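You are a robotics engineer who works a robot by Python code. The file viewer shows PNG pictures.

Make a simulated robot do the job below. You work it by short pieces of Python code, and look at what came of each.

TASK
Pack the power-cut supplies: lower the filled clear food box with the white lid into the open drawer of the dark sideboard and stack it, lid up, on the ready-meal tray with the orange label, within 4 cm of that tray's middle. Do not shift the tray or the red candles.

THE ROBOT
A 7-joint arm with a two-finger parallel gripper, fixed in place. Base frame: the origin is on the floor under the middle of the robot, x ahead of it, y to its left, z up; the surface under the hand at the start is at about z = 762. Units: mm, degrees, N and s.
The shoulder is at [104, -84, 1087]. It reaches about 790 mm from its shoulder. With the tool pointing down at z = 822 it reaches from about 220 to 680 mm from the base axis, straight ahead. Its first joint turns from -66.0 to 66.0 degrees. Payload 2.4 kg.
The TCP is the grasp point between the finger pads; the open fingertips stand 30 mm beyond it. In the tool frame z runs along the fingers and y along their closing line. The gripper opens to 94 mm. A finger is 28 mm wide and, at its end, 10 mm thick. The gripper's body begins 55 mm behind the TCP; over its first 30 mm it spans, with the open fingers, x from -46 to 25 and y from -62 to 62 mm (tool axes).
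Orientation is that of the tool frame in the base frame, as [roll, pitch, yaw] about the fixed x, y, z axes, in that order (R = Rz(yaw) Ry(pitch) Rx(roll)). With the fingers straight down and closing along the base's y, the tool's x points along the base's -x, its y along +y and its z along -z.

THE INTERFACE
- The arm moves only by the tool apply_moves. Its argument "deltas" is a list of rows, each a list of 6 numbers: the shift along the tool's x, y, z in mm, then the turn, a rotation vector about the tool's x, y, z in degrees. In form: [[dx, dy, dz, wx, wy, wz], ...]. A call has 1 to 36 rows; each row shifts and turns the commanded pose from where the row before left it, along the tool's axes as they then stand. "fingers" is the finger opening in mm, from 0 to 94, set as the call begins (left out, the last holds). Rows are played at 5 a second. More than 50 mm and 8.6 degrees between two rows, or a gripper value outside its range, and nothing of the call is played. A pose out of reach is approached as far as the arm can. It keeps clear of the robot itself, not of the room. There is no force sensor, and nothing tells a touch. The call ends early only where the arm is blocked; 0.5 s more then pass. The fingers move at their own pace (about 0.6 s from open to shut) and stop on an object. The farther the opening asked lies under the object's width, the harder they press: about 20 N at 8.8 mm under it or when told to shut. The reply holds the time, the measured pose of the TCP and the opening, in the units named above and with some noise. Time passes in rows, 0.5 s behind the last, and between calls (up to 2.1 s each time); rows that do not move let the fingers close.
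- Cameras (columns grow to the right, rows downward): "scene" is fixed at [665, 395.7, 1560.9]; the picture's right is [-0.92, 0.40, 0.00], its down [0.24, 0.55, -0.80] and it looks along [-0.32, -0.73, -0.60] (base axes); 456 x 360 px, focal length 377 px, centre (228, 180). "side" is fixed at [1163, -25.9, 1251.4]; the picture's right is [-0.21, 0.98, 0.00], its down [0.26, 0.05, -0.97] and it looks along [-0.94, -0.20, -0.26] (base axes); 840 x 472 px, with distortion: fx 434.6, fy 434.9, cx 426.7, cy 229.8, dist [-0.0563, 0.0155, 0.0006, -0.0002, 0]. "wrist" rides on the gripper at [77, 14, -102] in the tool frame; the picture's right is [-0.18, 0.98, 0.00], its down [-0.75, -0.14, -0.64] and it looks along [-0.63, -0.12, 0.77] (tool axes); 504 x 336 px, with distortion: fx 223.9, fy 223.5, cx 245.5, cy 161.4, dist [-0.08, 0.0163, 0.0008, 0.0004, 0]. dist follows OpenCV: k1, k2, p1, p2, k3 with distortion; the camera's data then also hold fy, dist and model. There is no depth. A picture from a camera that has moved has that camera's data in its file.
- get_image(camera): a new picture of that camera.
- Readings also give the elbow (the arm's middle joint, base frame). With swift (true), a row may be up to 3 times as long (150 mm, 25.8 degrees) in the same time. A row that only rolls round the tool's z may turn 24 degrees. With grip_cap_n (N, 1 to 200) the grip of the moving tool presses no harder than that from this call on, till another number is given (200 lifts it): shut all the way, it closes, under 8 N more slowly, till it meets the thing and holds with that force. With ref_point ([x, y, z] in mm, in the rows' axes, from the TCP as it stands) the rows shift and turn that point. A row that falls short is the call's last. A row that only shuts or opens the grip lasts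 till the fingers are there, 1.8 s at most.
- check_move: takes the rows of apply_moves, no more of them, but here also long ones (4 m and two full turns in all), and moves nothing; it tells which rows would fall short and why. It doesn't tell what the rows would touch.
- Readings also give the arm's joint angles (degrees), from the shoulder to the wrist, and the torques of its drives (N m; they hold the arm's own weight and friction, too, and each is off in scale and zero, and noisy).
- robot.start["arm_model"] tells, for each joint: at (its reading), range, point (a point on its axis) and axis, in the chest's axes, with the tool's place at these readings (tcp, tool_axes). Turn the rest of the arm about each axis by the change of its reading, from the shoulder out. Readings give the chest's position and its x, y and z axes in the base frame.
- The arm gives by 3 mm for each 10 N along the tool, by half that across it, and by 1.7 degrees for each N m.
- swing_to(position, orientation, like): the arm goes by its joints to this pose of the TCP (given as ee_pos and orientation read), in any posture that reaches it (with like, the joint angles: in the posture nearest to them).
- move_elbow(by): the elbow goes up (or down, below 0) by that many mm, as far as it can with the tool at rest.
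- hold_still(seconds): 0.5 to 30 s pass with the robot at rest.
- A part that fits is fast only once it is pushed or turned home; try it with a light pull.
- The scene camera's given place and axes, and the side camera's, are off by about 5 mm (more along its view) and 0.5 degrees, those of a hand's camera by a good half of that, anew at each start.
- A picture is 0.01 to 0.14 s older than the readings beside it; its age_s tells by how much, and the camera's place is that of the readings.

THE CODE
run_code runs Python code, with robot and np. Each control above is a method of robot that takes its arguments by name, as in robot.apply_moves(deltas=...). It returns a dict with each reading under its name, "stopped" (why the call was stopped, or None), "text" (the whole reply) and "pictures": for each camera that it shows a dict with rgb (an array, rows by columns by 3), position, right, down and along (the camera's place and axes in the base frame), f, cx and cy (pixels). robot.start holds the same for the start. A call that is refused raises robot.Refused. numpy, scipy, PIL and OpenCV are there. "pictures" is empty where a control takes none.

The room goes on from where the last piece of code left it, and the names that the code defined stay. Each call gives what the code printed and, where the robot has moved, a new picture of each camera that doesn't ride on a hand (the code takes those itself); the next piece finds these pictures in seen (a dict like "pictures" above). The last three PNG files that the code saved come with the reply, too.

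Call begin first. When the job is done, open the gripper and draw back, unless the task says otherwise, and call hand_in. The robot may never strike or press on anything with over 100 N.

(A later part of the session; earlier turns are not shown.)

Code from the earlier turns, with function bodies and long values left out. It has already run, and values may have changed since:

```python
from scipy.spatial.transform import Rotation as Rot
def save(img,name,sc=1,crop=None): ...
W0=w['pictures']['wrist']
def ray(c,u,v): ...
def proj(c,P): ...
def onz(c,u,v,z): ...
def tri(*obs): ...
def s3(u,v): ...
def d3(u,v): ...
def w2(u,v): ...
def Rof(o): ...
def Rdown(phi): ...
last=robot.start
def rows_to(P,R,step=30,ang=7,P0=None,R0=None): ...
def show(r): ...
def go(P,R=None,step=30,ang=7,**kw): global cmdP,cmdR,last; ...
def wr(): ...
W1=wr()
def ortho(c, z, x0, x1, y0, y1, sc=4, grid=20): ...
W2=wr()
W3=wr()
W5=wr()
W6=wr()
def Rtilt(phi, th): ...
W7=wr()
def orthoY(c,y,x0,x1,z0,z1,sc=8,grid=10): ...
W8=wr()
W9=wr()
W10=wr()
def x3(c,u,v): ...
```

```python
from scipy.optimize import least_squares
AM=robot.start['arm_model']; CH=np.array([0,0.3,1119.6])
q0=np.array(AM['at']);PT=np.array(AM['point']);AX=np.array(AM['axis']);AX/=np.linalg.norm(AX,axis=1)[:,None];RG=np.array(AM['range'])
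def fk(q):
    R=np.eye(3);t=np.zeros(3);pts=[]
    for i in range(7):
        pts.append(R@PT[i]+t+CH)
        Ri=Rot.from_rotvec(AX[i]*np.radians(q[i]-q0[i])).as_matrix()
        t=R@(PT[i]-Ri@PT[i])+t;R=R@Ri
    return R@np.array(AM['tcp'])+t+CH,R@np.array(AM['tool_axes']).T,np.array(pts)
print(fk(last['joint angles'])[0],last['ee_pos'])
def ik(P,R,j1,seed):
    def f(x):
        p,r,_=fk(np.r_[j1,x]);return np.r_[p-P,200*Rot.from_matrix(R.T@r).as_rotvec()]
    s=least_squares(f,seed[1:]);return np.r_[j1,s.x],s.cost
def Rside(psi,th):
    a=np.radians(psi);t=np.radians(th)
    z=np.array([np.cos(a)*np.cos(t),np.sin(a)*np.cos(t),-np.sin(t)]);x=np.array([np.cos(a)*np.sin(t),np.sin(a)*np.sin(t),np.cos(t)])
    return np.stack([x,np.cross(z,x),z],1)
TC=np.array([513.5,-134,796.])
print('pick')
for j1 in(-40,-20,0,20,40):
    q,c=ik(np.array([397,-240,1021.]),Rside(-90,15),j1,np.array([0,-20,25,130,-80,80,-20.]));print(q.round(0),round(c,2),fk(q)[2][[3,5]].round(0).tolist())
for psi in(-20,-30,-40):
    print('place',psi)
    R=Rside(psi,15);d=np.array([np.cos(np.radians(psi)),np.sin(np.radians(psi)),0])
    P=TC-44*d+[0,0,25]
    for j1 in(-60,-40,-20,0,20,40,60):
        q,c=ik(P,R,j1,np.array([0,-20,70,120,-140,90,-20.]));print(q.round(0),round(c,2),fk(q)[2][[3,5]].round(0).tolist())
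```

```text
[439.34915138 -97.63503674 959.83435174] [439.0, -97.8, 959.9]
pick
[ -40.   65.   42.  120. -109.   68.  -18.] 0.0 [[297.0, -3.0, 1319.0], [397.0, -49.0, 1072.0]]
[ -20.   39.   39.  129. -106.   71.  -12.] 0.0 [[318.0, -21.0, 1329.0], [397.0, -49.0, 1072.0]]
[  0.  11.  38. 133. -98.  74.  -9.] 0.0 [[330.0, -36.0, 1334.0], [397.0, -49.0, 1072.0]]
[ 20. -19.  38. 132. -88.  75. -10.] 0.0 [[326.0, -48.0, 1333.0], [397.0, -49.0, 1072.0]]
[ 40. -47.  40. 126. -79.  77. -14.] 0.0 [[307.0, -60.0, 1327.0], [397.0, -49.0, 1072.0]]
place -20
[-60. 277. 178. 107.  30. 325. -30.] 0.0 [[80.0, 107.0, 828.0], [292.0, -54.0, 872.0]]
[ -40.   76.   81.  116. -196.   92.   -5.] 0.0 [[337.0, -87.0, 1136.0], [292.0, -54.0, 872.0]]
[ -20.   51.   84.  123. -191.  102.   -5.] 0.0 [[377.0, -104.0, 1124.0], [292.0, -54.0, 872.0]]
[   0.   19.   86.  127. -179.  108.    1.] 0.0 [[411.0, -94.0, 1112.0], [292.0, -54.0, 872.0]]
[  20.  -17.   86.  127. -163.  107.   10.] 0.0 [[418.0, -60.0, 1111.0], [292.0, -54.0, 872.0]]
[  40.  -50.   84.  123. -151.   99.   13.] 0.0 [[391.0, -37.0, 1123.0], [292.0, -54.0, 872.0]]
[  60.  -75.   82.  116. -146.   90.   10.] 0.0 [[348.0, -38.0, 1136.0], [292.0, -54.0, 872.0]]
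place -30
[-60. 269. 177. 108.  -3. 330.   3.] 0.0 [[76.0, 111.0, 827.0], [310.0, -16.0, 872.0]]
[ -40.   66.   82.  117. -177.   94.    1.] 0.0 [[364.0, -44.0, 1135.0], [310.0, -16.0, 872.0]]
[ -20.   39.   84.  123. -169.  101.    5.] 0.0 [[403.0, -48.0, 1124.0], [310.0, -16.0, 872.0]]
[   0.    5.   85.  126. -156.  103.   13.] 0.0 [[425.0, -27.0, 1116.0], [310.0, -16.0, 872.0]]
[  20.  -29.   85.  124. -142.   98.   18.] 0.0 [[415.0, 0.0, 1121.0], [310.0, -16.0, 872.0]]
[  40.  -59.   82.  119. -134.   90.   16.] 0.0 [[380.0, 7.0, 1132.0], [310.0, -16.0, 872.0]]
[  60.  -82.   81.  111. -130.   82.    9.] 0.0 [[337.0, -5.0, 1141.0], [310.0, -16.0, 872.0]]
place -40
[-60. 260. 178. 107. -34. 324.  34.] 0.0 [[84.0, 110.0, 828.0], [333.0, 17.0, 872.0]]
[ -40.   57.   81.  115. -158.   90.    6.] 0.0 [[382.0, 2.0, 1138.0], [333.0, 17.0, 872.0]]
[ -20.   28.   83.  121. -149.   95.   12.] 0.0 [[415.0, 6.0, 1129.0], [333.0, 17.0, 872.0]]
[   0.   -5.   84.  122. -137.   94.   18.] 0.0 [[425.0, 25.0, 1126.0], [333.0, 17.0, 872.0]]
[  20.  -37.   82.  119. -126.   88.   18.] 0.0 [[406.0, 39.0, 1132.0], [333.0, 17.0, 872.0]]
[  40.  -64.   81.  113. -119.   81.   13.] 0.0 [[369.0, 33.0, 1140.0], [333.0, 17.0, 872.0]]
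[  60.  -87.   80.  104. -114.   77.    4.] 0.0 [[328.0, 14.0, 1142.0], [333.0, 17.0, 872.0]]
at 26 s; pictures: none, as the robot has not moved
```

```python
r=go([420,-90,1130])
r=go([420,-90,1130],Rdown(180)); r=go([420,-90,1130],Rdown(-90))
print(robot.check_move(deltas=rows_to([397,-130,1090],Rside(-90,18)))['text'])
r=go([397,-130,1090],Rside(-90,18),ang=6)
def pics():
    return robot.get_image(camera='scene')['pictures']['scene'],robot.get_image(camera='side')['pictures']['side'],wr()
S,D,W11=pics()
save(W11['rgb'],'w.png',3);save(D['rgb'],'d.png',6,(320,110,570,290));save(S['rgb'],'s.png',6,(160,90,380,280))
```

```text
{'stopped': None, 'time_s': 27.3, 'ee_pos': [419.8, -89.7, 1132.2], 'orientation': [-179.7, 0.2, 90.2], 'width': 94.1, 'joint angles': [27.6, -22.5, 3.6, 109.0, -0.2, 67.7, 84.8], 'joint torques': [-0.33, 0.42, -4.91, -4.17, 0.01, 0.11, -0.01], 'elbow': [164.1, -64.0, 1409.3]}
{'stopped': None, 'time_s': 30.2, 'ee_pos': [420.9, -88.8, 1131.1], 'orientation': [-179.9, -0.1, -179.9], 'width': 94.1, 'joint angles': [38.7, -38.0, 6.2, 106.2, -0.1, 67.7, -0.8], 'joint torques': [0.2, -0.15, -5.49, -3.89, -0.01, -0.04, 0.01], 'elbow': [163.0, -85.5, 1408.5]}
{'stopped': None, 'time_s': 33.1, 'ee_pos': [420.4, -88.9, 1130.7], 'orientation': [179.8, -0.1, -89.8], 'width': 94.1, 'joint angles': [46.1, -47.5, 8.4, 103.5, -0.1, 68.3, -88.5], 'joint torques': [0.2, -0.09, -5.81, -4.19, 0.02, -0.03, 0.01], 'elbow': [159.3, -97.0, 1403.4]}
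every row is in reach
{'stopped': None, 'time_s': 35.8, 'ee_pos': [397.7, -128.0, 1091.7], 'orientation': [-180.0, -72.0, -89.9], 'width': 94.1, 'joint angles': [33.7, -59.0, 26.6, 122.3, -59.6, 86.8, -27.9], 'joint torques': [-0.48, 0.0, -6.17, -2.18, -0.62, 1.05, 0.05], 'elbow': [251.6, -9.5, 1368.4]}
at 36 s; pictures: scene, side, w.png, d.png, s.png
```

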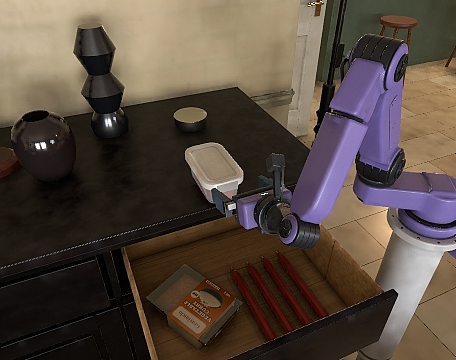

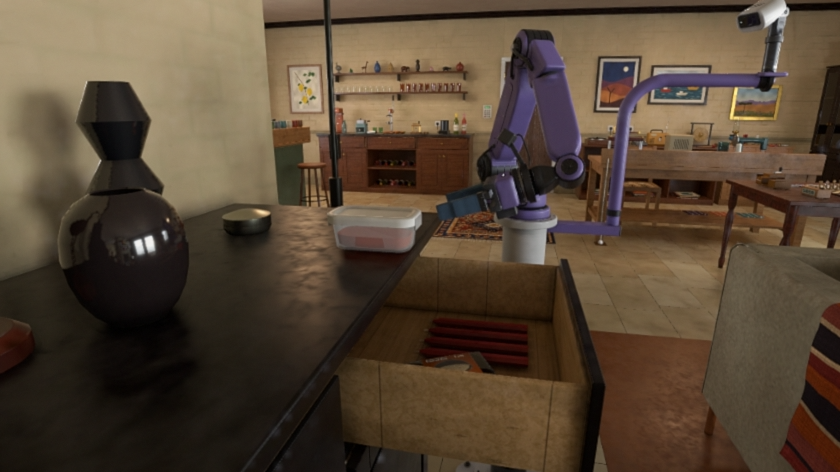

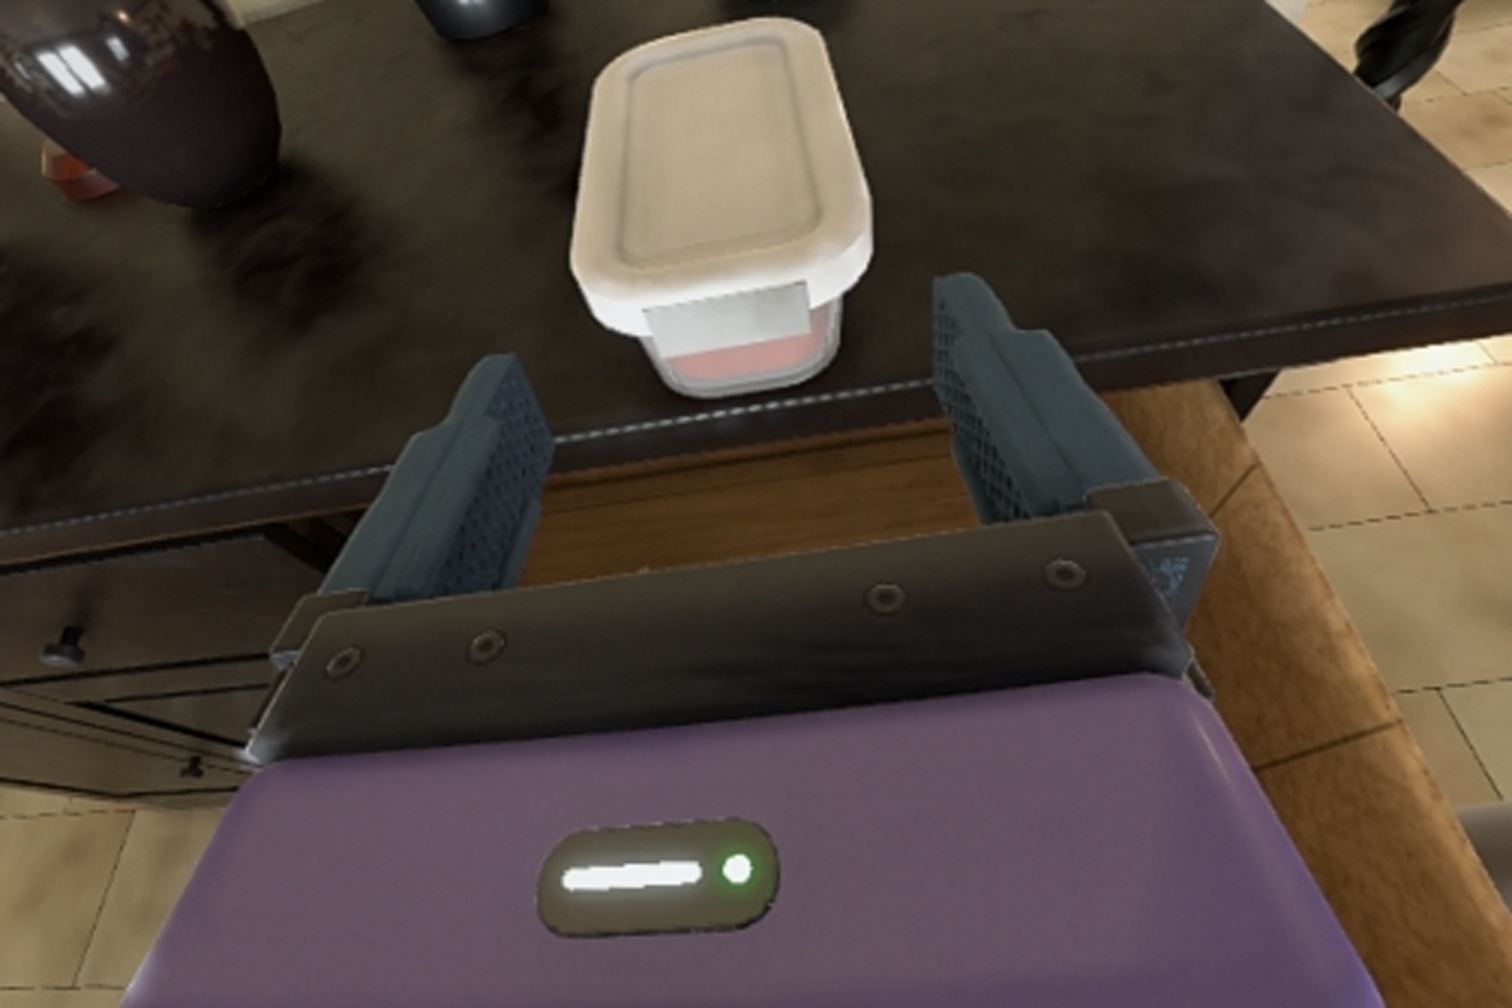

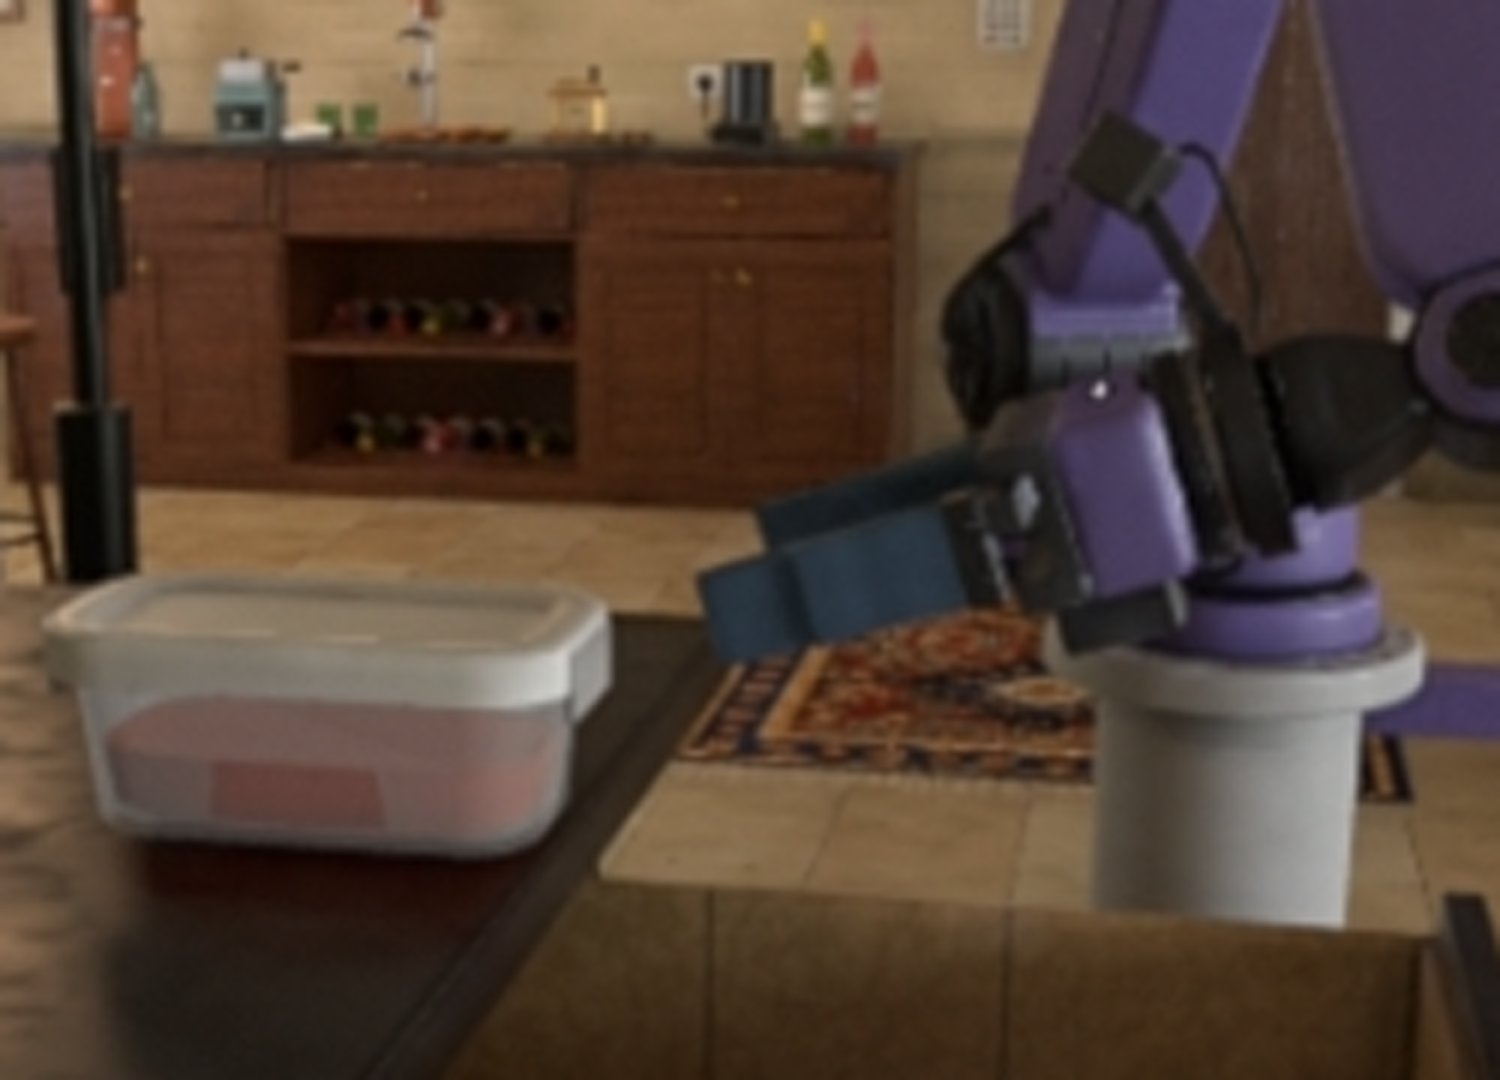

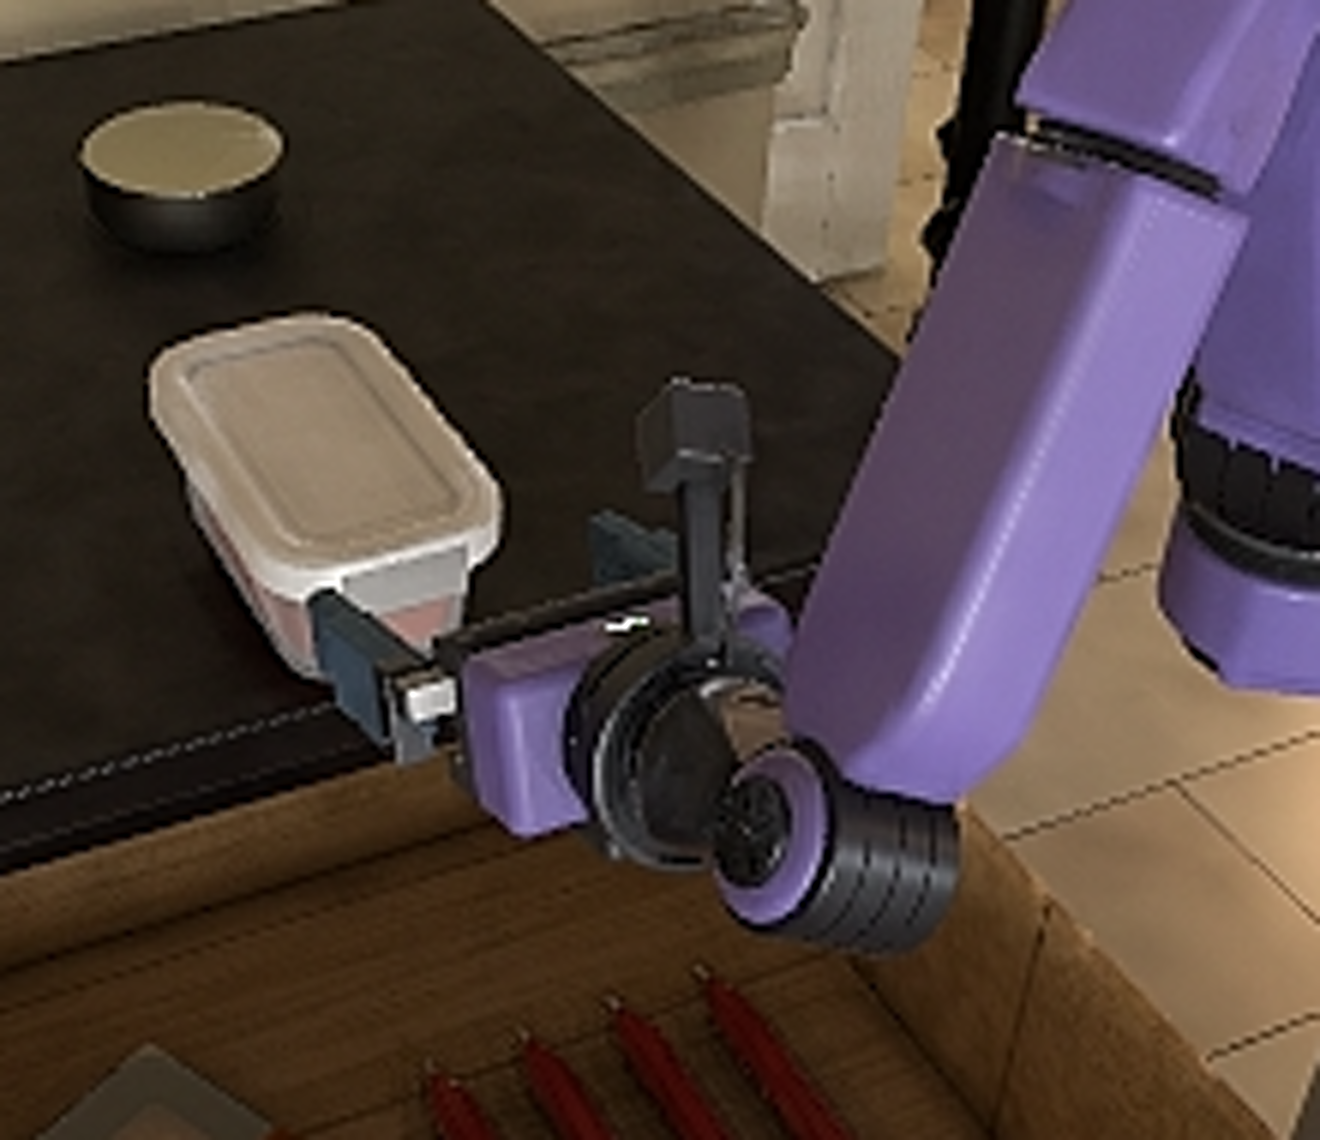

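```python
def onplane(c,u,v,ax,val):
    o,r=ray(c,u,v); return o+r*(val-o[ax])/r[ax]
p=np.array(last['ee_pos']);R=Rof(last['orientation'])
def d6(u,v): return (D,320+(u+.5)/6-.5,110+(v+.5)/6-.5)
for n,(u,v),xo in [('tipU',(698,572),52),('tipL',(722,662),52),('ub front',(1072,652),25),('ub back',(1185,615),25),('ring',(1275,552),10),('fingerbaseU',(940,506),60),('fingerbaseL',(968,607),60)]:
    print(n,(R.T@(onplane(*d6(u,v),0,p[0]+xo)-p)).round(1))
obs={
 'flapTL':[(W3,697,455),(W7,722,531),(W11,643,310),(W5,1087,70),(W1,659,141),(W6,181,263)],
 'flapTR':[(W3,844,431),(W7,884,508),(W11,807,281),(W5,1317,35),(W1,787,116),(W6,352,221)],
 'flapBL':[(W3,700,417),(W7,713,461),(W5,1048,57)],
 'flapBR':[(W3,836,394),(W7,876,438),(W6,387,190)],
 'corner':[(W8,24,650),(W3,153,478),(W1,156,258),(W5,166,252)],
 'sA':[(W8,599,180),(W9,510,249),(W10,689,213)],
 'sB':[(W8,709,304),(W9,665,400),(W10,822,376),(W3,858,152),(W0,386.5*1.5,164*1.5)],
 'sC':[(W8,898,168),(W9,918,227),(W10,1110,197)],
 'tf':[(W8,780,381),(W9,759,493),(W10,903,474),(W3,916,239),(W0,360*1.5,191*1.5)],
 'tl':[(W8,579,149),(W9,470,208),(W10,655,171)],
 'w1':[(W8,425,376),(W9,320,474),(W3,541,246),(W6,320,146),(W5,644,66),(W1,528,105)],
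 'w4':[(W8,604,346),(W10,674,422),(W3,731,208),(W6,521,95),(W0,356*1.5,99*1.5)],
}
# in W11 the picture is the other way round: left in the picture is +x
obs['flapTL'][2]=(W11,807,281);obs['flapTR'][2]=(W11,643,310)
obs['flapBL'].append((W11,809,333));obs['flapBR'].append((W11,661,359))
def adj(c,x):
    A=np.stack([c['right'],c['down'],c['along']],1);c2=dict(c)
    c2['position']=c['position']+A@x[:3];A2=A@Rot.from_rotvec(np.radians(x[3:6])).as_matrix()
    c2['right'],c2['down'],c2['along']=A2.T;return c2
names=list(obs);X0=np.concatenate([tri(*[x3(*o) for o in obs[n]])[0] for n in names])
def res(x):
    out=[x[:3]/3,x[3:6]/0.3]
    for i,n in enumerate(names):
        for o in obs[n]:
            c,u,v=x3(*o);out.append((proj(adj(c,x),x[6+3*i:9+3*i])[0]-[u,v])/0.7)
    return np.concatenate(out)
s=least_squares(res,np.r_[np.zeros(6),X0],loss='soft_l1');WX=s.x[:6]
print(WX.round(2),np.sqrt(np.mean(s.fun**2)))
for i,n in enumerate(names):print(n,X0[3*i:3*i+3],s.x[6+3*i:9+3*i].round(1))
for sx in(-47,47):
    for sy in (-13,13):
        q=p+R@[sy,sx,30]; print(sx,sy,proj(W11,q)*3+1,proj(adj(W11,WX),q)*3+1)
```

```text
tipU [ 16.8 -51.9  28.7]
tipL [-10.  -52.   29.9]
ub front [-38.9 -25.1 -63.6]
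ub back [-36.7 -25.2 -97.4]
ring [ -28.7  -10.2 -125.8]
fingerbaseU [ 17.5 -60.1 -43.9]
fingerbaseL [-11.6 -60.1 -43.4]
[ 1.25  2.73 -4.18 -0.04  0.26 -0.02] 0.9862391445790638
flapTL [ 374.3 -203.8 1058.4] [ 375.6 -203.6 1061.4]
flapTR [ 422.4 -203.9 1058.2] [ 424.3 -203.7 1061.1]
flapBL [ 374.4 -204.2 1037.7] [ 375.5 -203.5 1040.1]
flapBR [ 423.3 -203.5 1037.9] [ 424.4 -203.4 1039.6]
corner [  94.8 -212.9  994.6] [  97.  -213.8  998.4]
sA [ 419.7 -100.5  795.2] [ 422.5 -101.1  799.3]
sB [ 464.7 -189.6  790.8] [ 466.6 -186.8  795.5]
sC [ 581.7 -121.   798.3] [ 584.3 -120.3  804. ]
tf [ 498.7 -248.8  794.4] [ 501.5 -247.2  801. ]
tl [411.9 -82.1 796.3] [414.  -82.6 800.4]
w1 [ 240.6 -216.3  760.8] [ 243.6 -217.4  765.1]
w4 [ 381.9 -216.5  766.4] [ 384.3 -216.9  768.8]
-47 -13 [[554.18662772 450.04993888]] [[550.67034925 439.65870441]]
-47 13 [[513.78410463 358.72926591]] [[511.34767978 349.74808478]]
47 -13 [[942.29131923 390.46043231]] [[928.53547124 381.18824022]]
47 13 [[942.47123992 285.24542472]] [[927.55082831 278.18674195]]
at 36 s; pictures: none, as the robot has not moved
```

```python
fo=[((-13,-47,30),(555,445)),((13,-47,30),(514,353)),((-13,47,30),(935,390)),((13,47,30),(933,280))]
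p11=p.copy();R11=R.copy()
def res2(x):
    out=[res(x)]
    for q,(u,v) in fo:
        c,u,v=x3(W11,u,v);out.append((proj(adj(W11,x),p11+R11@np.array(q))[0]-[u,v])/0.8)
    return np.concatenate(out)
s=least_squares(res2,s.x,loss='soft_l1');WX=s.x[:6]
print(WX.round(2),np.sqrt(np.mean(s.fun**2)))
for i,n in enumerate(names):print(n,s.x[6+3*i:9+3*i].round(1))
save(orthoY(adj(W7,WX),-234,330,470,980,1080,10),'o.png')
save(np.hstack([ortho(adj(c,WX),1062,320,480,-390,-190) for c in (W1,W2,W11)]),'o2.png')
```

```text
[ 0.53  2.36 -4.16 -0.08  0.35  0.04] 1.0605882659462547
flapTL [ 375.4 -203.4 1061.2]
flapTR [ 424.2 -203.6 1061. ]
flapBL [ 375.3 -203.5 1040. ]
flapBR [ 424.3 -203.3 1039.6]
corner [  96.6 -213.8  997.7]
sA [ 422.3 -101.1  798.8]
sB [ 466.4 -187.   795.2]
sC [ 584.2 -120.2  803.8]
tf [ 501.4 -247.   801.2]
tl [413.8 -82.6 799.9]
w1 [ 243.7 -217.5  764.6]
w4 [ 384.5 -216.9  768.8]
at 36 s; pictures: o.png, o2.png
```

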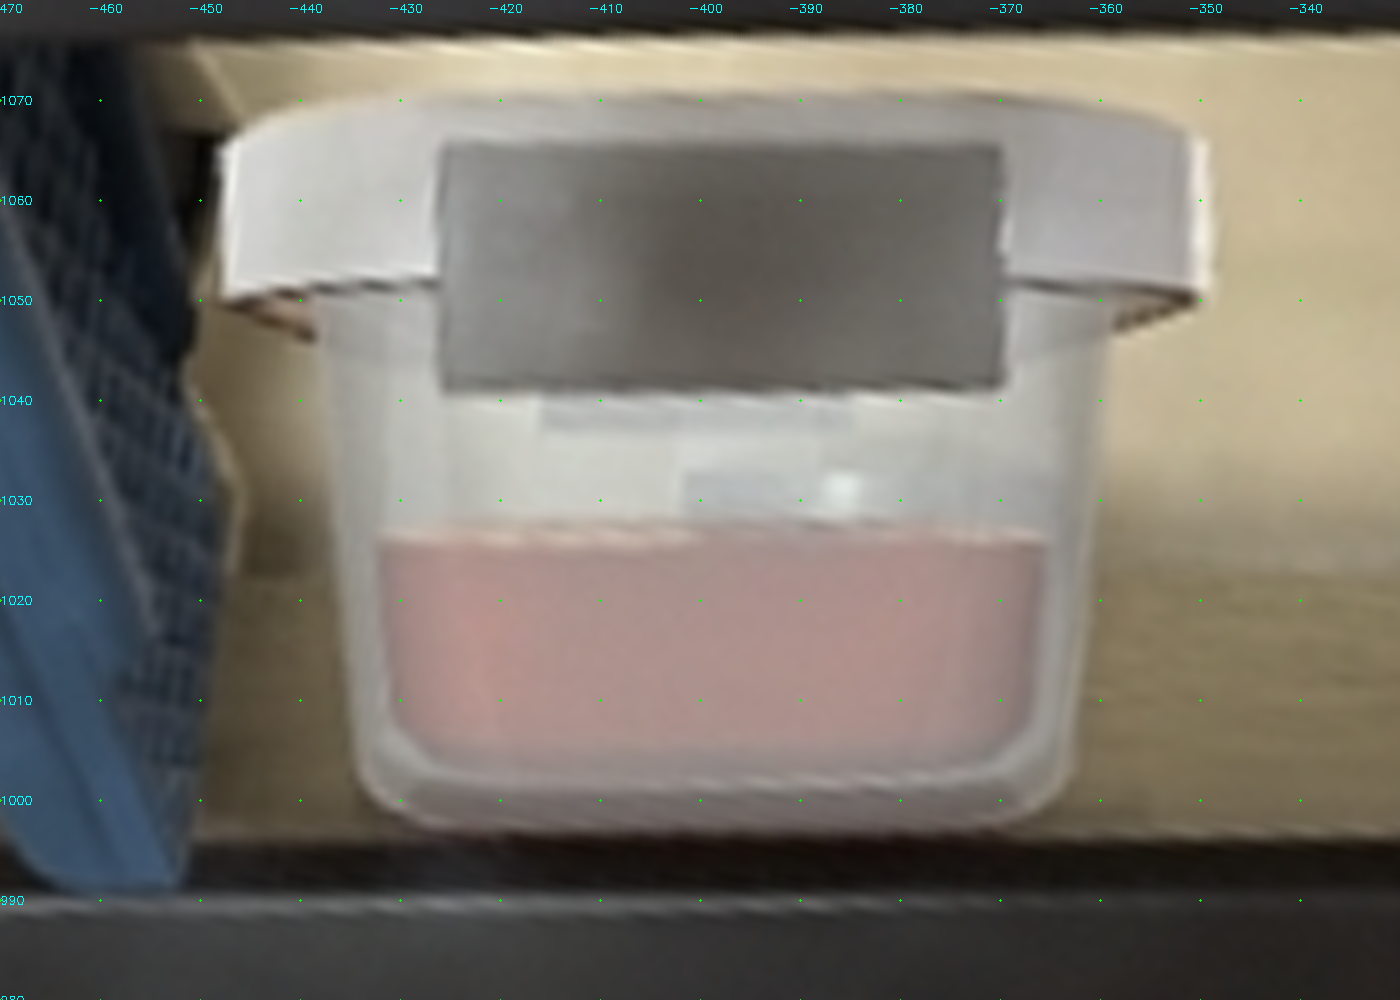

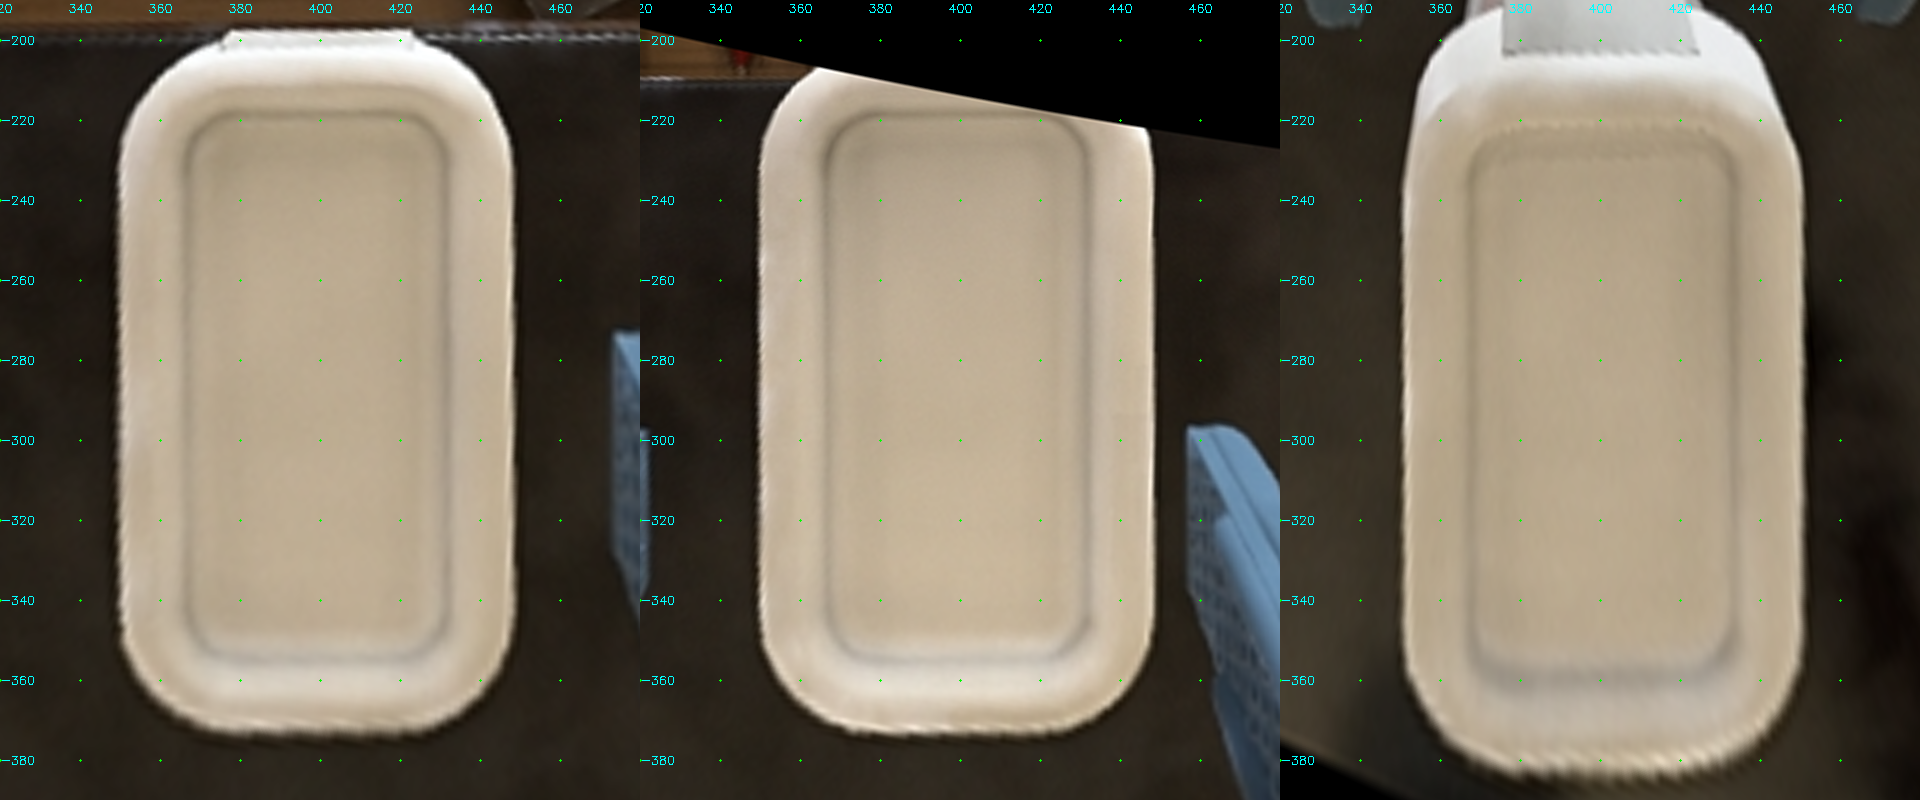

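```python
RG0=Rside(-90,17)
r=go([399.5,-140,1024],RG0,step=20)
r=go([399.5,-172,1024],step=10)
def look(crop=(310,170,520,290)):
    global S,D,W
    S,D,W=pics()
    save(W['rgb'],'w.png',3);save(D['rgb'],'d.png',7,crop);save(S['rgb'],'s.png',7,(160,110,330,260))
look()
```

```text
{'stopped': None, 'time_s': 37.1, 'ee_pos': [398.7, -139.0, 1024.4], 'orientation': [178.9, -73.1, -88.9], 'width': 94.1, 'joint angles': [34.4, -58.1, 39.2, 122.6, -62.5, 81.1, -17.2], 'joint torques': [-0.16, -0.34, -7.33, -1.14, -0.23, 0.96, 0.03], 'elbow': [298.0, 5.1, 1325.6]}
{'stopped': None, 'time_s': 38.3, 'ee_pos': [398.2, -171.3, 1023.1], 'orientation': [178.7, -73.1, -88.7], 'width': 94.1, 'joint angles': [37.6, -56.5, 38.9, 123.7, -67.1, 79.3, -17.1], 'joint torques': [0.04, -0.02, -7.42, -1.03, -0.29, 1.1, 0.06], 'elbow': [298.1, -14.5, 1329.7]}
at 38 s; pictures: scene, side, w.png, d.png, s.png
```

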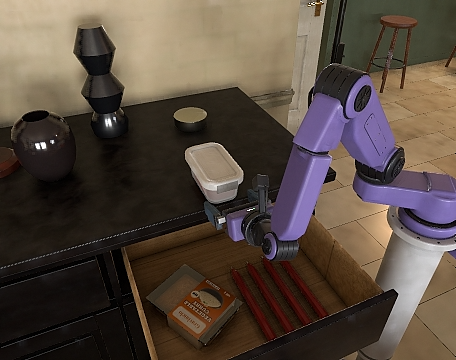

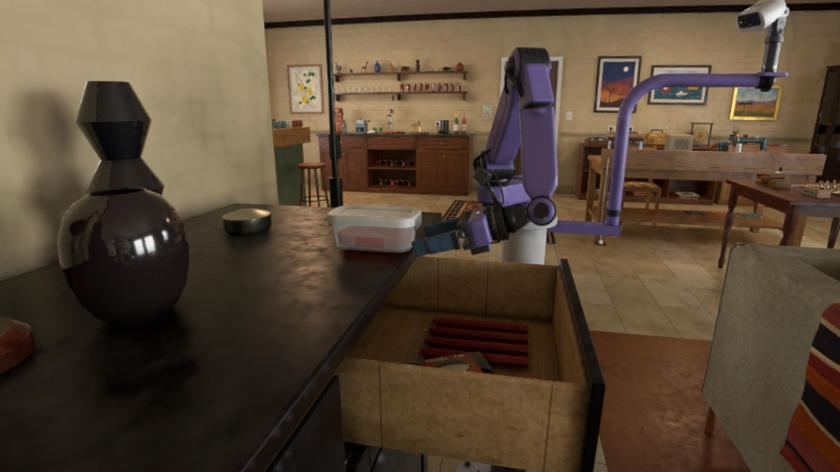

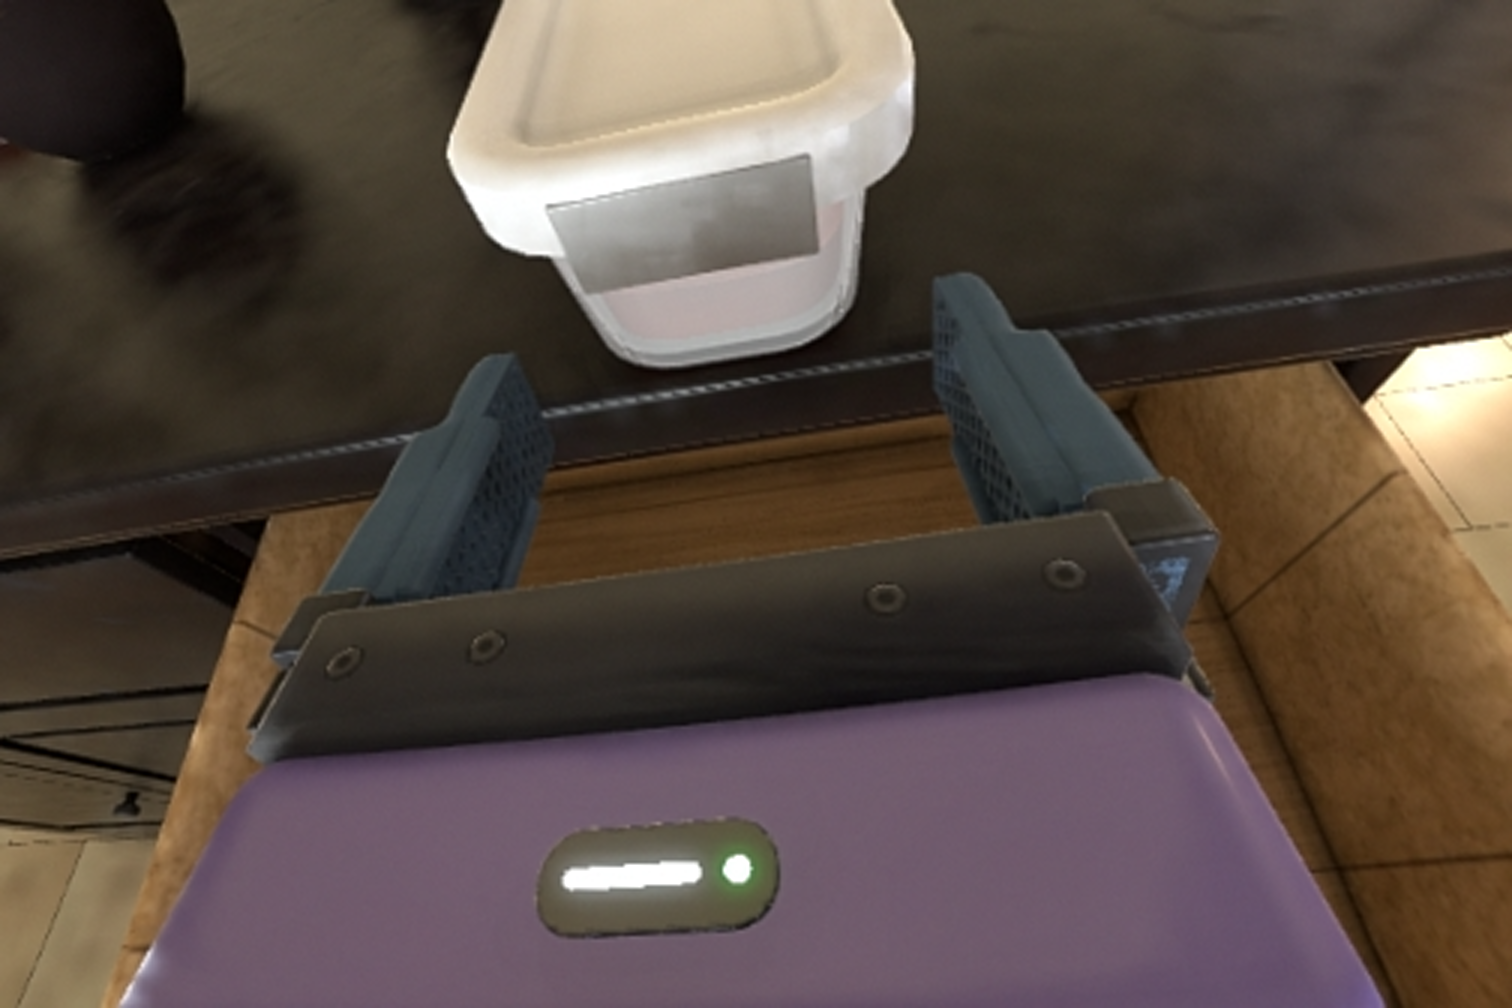

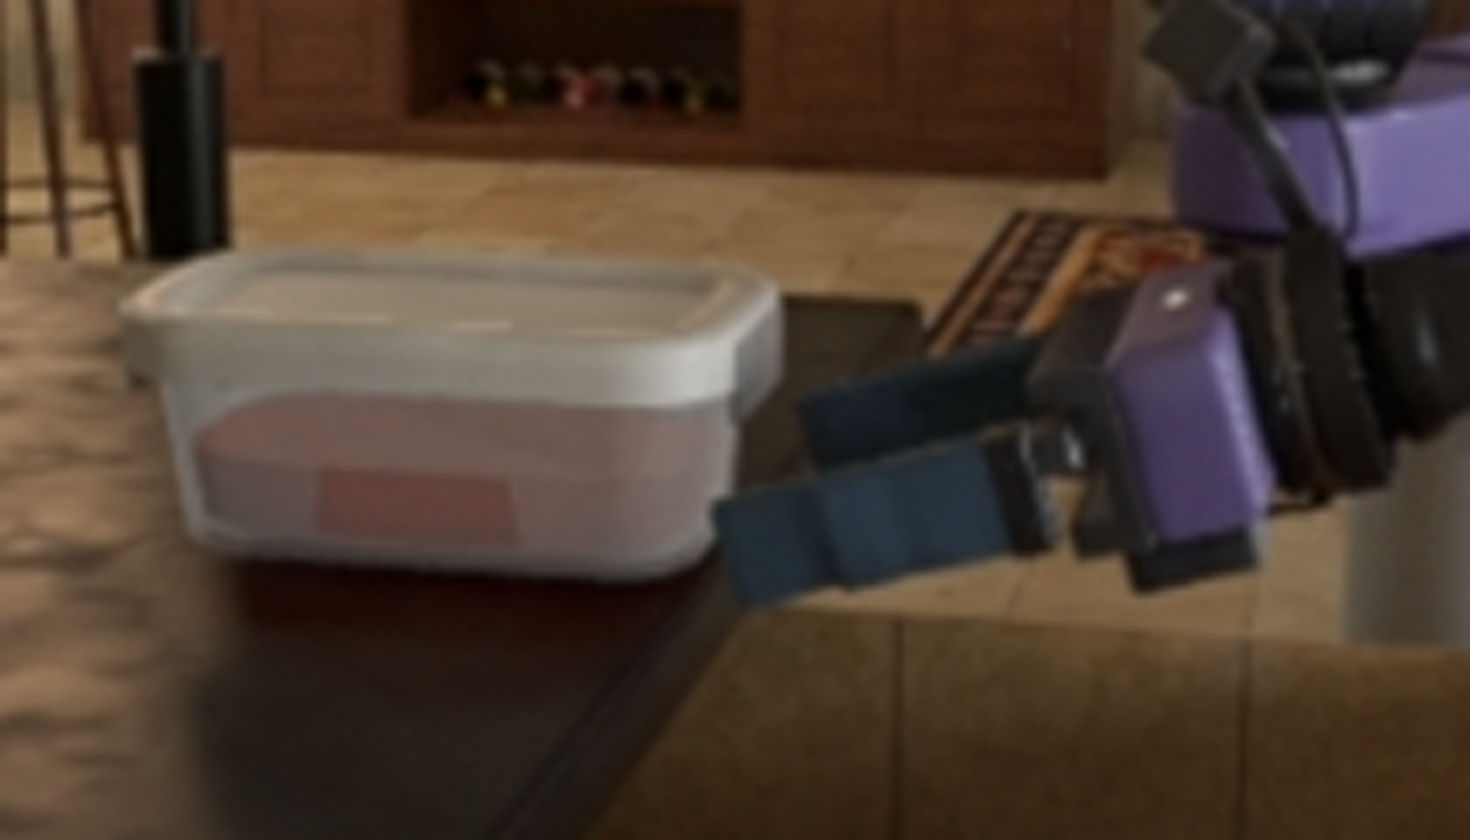

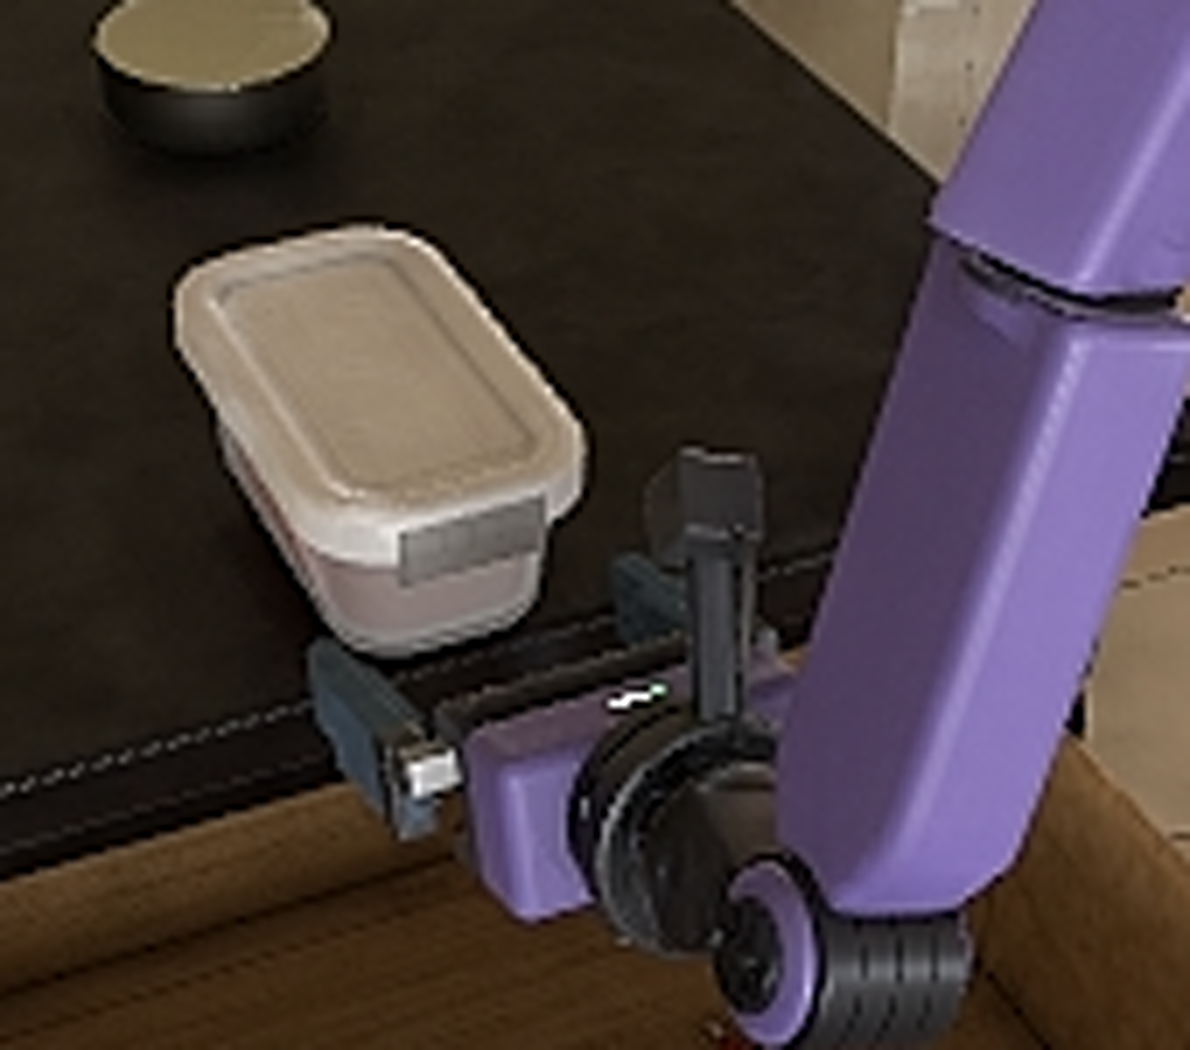

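```python
def d7(u,v): return (D,310+(u+.5)/7-.5,170+(v+.5)/7-.5)
p=np.array(last['ee_pos']);R=Rof(last['orientation'])
print('tipL',onplane(*d7(745,607),0,453),p+R@[-13,-55,30])
print('tipU',onplane(*d7(716,503),0,446),p+R@[13,-47,30])
print('lid low',onplane(*d7(560,402),0,448.5),'bottom',onplane(*d7(560,580),0,430))
Wa=adj(W,WX)
print([onplane(*x3(Wa,u,v),1,-203.5).round(1) for u,v in[(547,205),(810,154),(587,295),(818,252)]])
r=go([400.5,-210,1025],step=8)
look()
```

```text
tipL [ 453.         -195.06160345 1005.39842305] [ 453.0836531  -196.17304429 1001.57986315]
tipU [ 446.         -204.09116071 1030.19246614] [ 445.25530763 -203.73719216 1026.5097784 ]
lid low [ 448.5        -243.88252326 1055.11359797] bottom [ 430.         -250.66338578 1001.42836628]
[array([ 424.8, -203.5, 1062.4]), array([ 376.2, -203.5, 1062.4]), array([ 425. , -203.5, 1040.4]), array([ 376.3, -203.5, 1041. ])]
{'stopped': None, 'time_s': 39.7, 'ee_pos': [401.0, -209.5, 1026.0], 'orientation': [178.7, -73.0, -88.8], 'width': 94.1, 'joint angles': [41.4, -54.3, 38.3, 124.1, -72.6, 77.7, -17.9], 'joint torques': [-0.09, 0.19, -7.36, -1.65, -0.34, 1.07, 0.0], 'elbow': [299.3, -43.0, 1332.0]}
at 40 s; pictures: scene, side, w.png, d.png, s.png
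```

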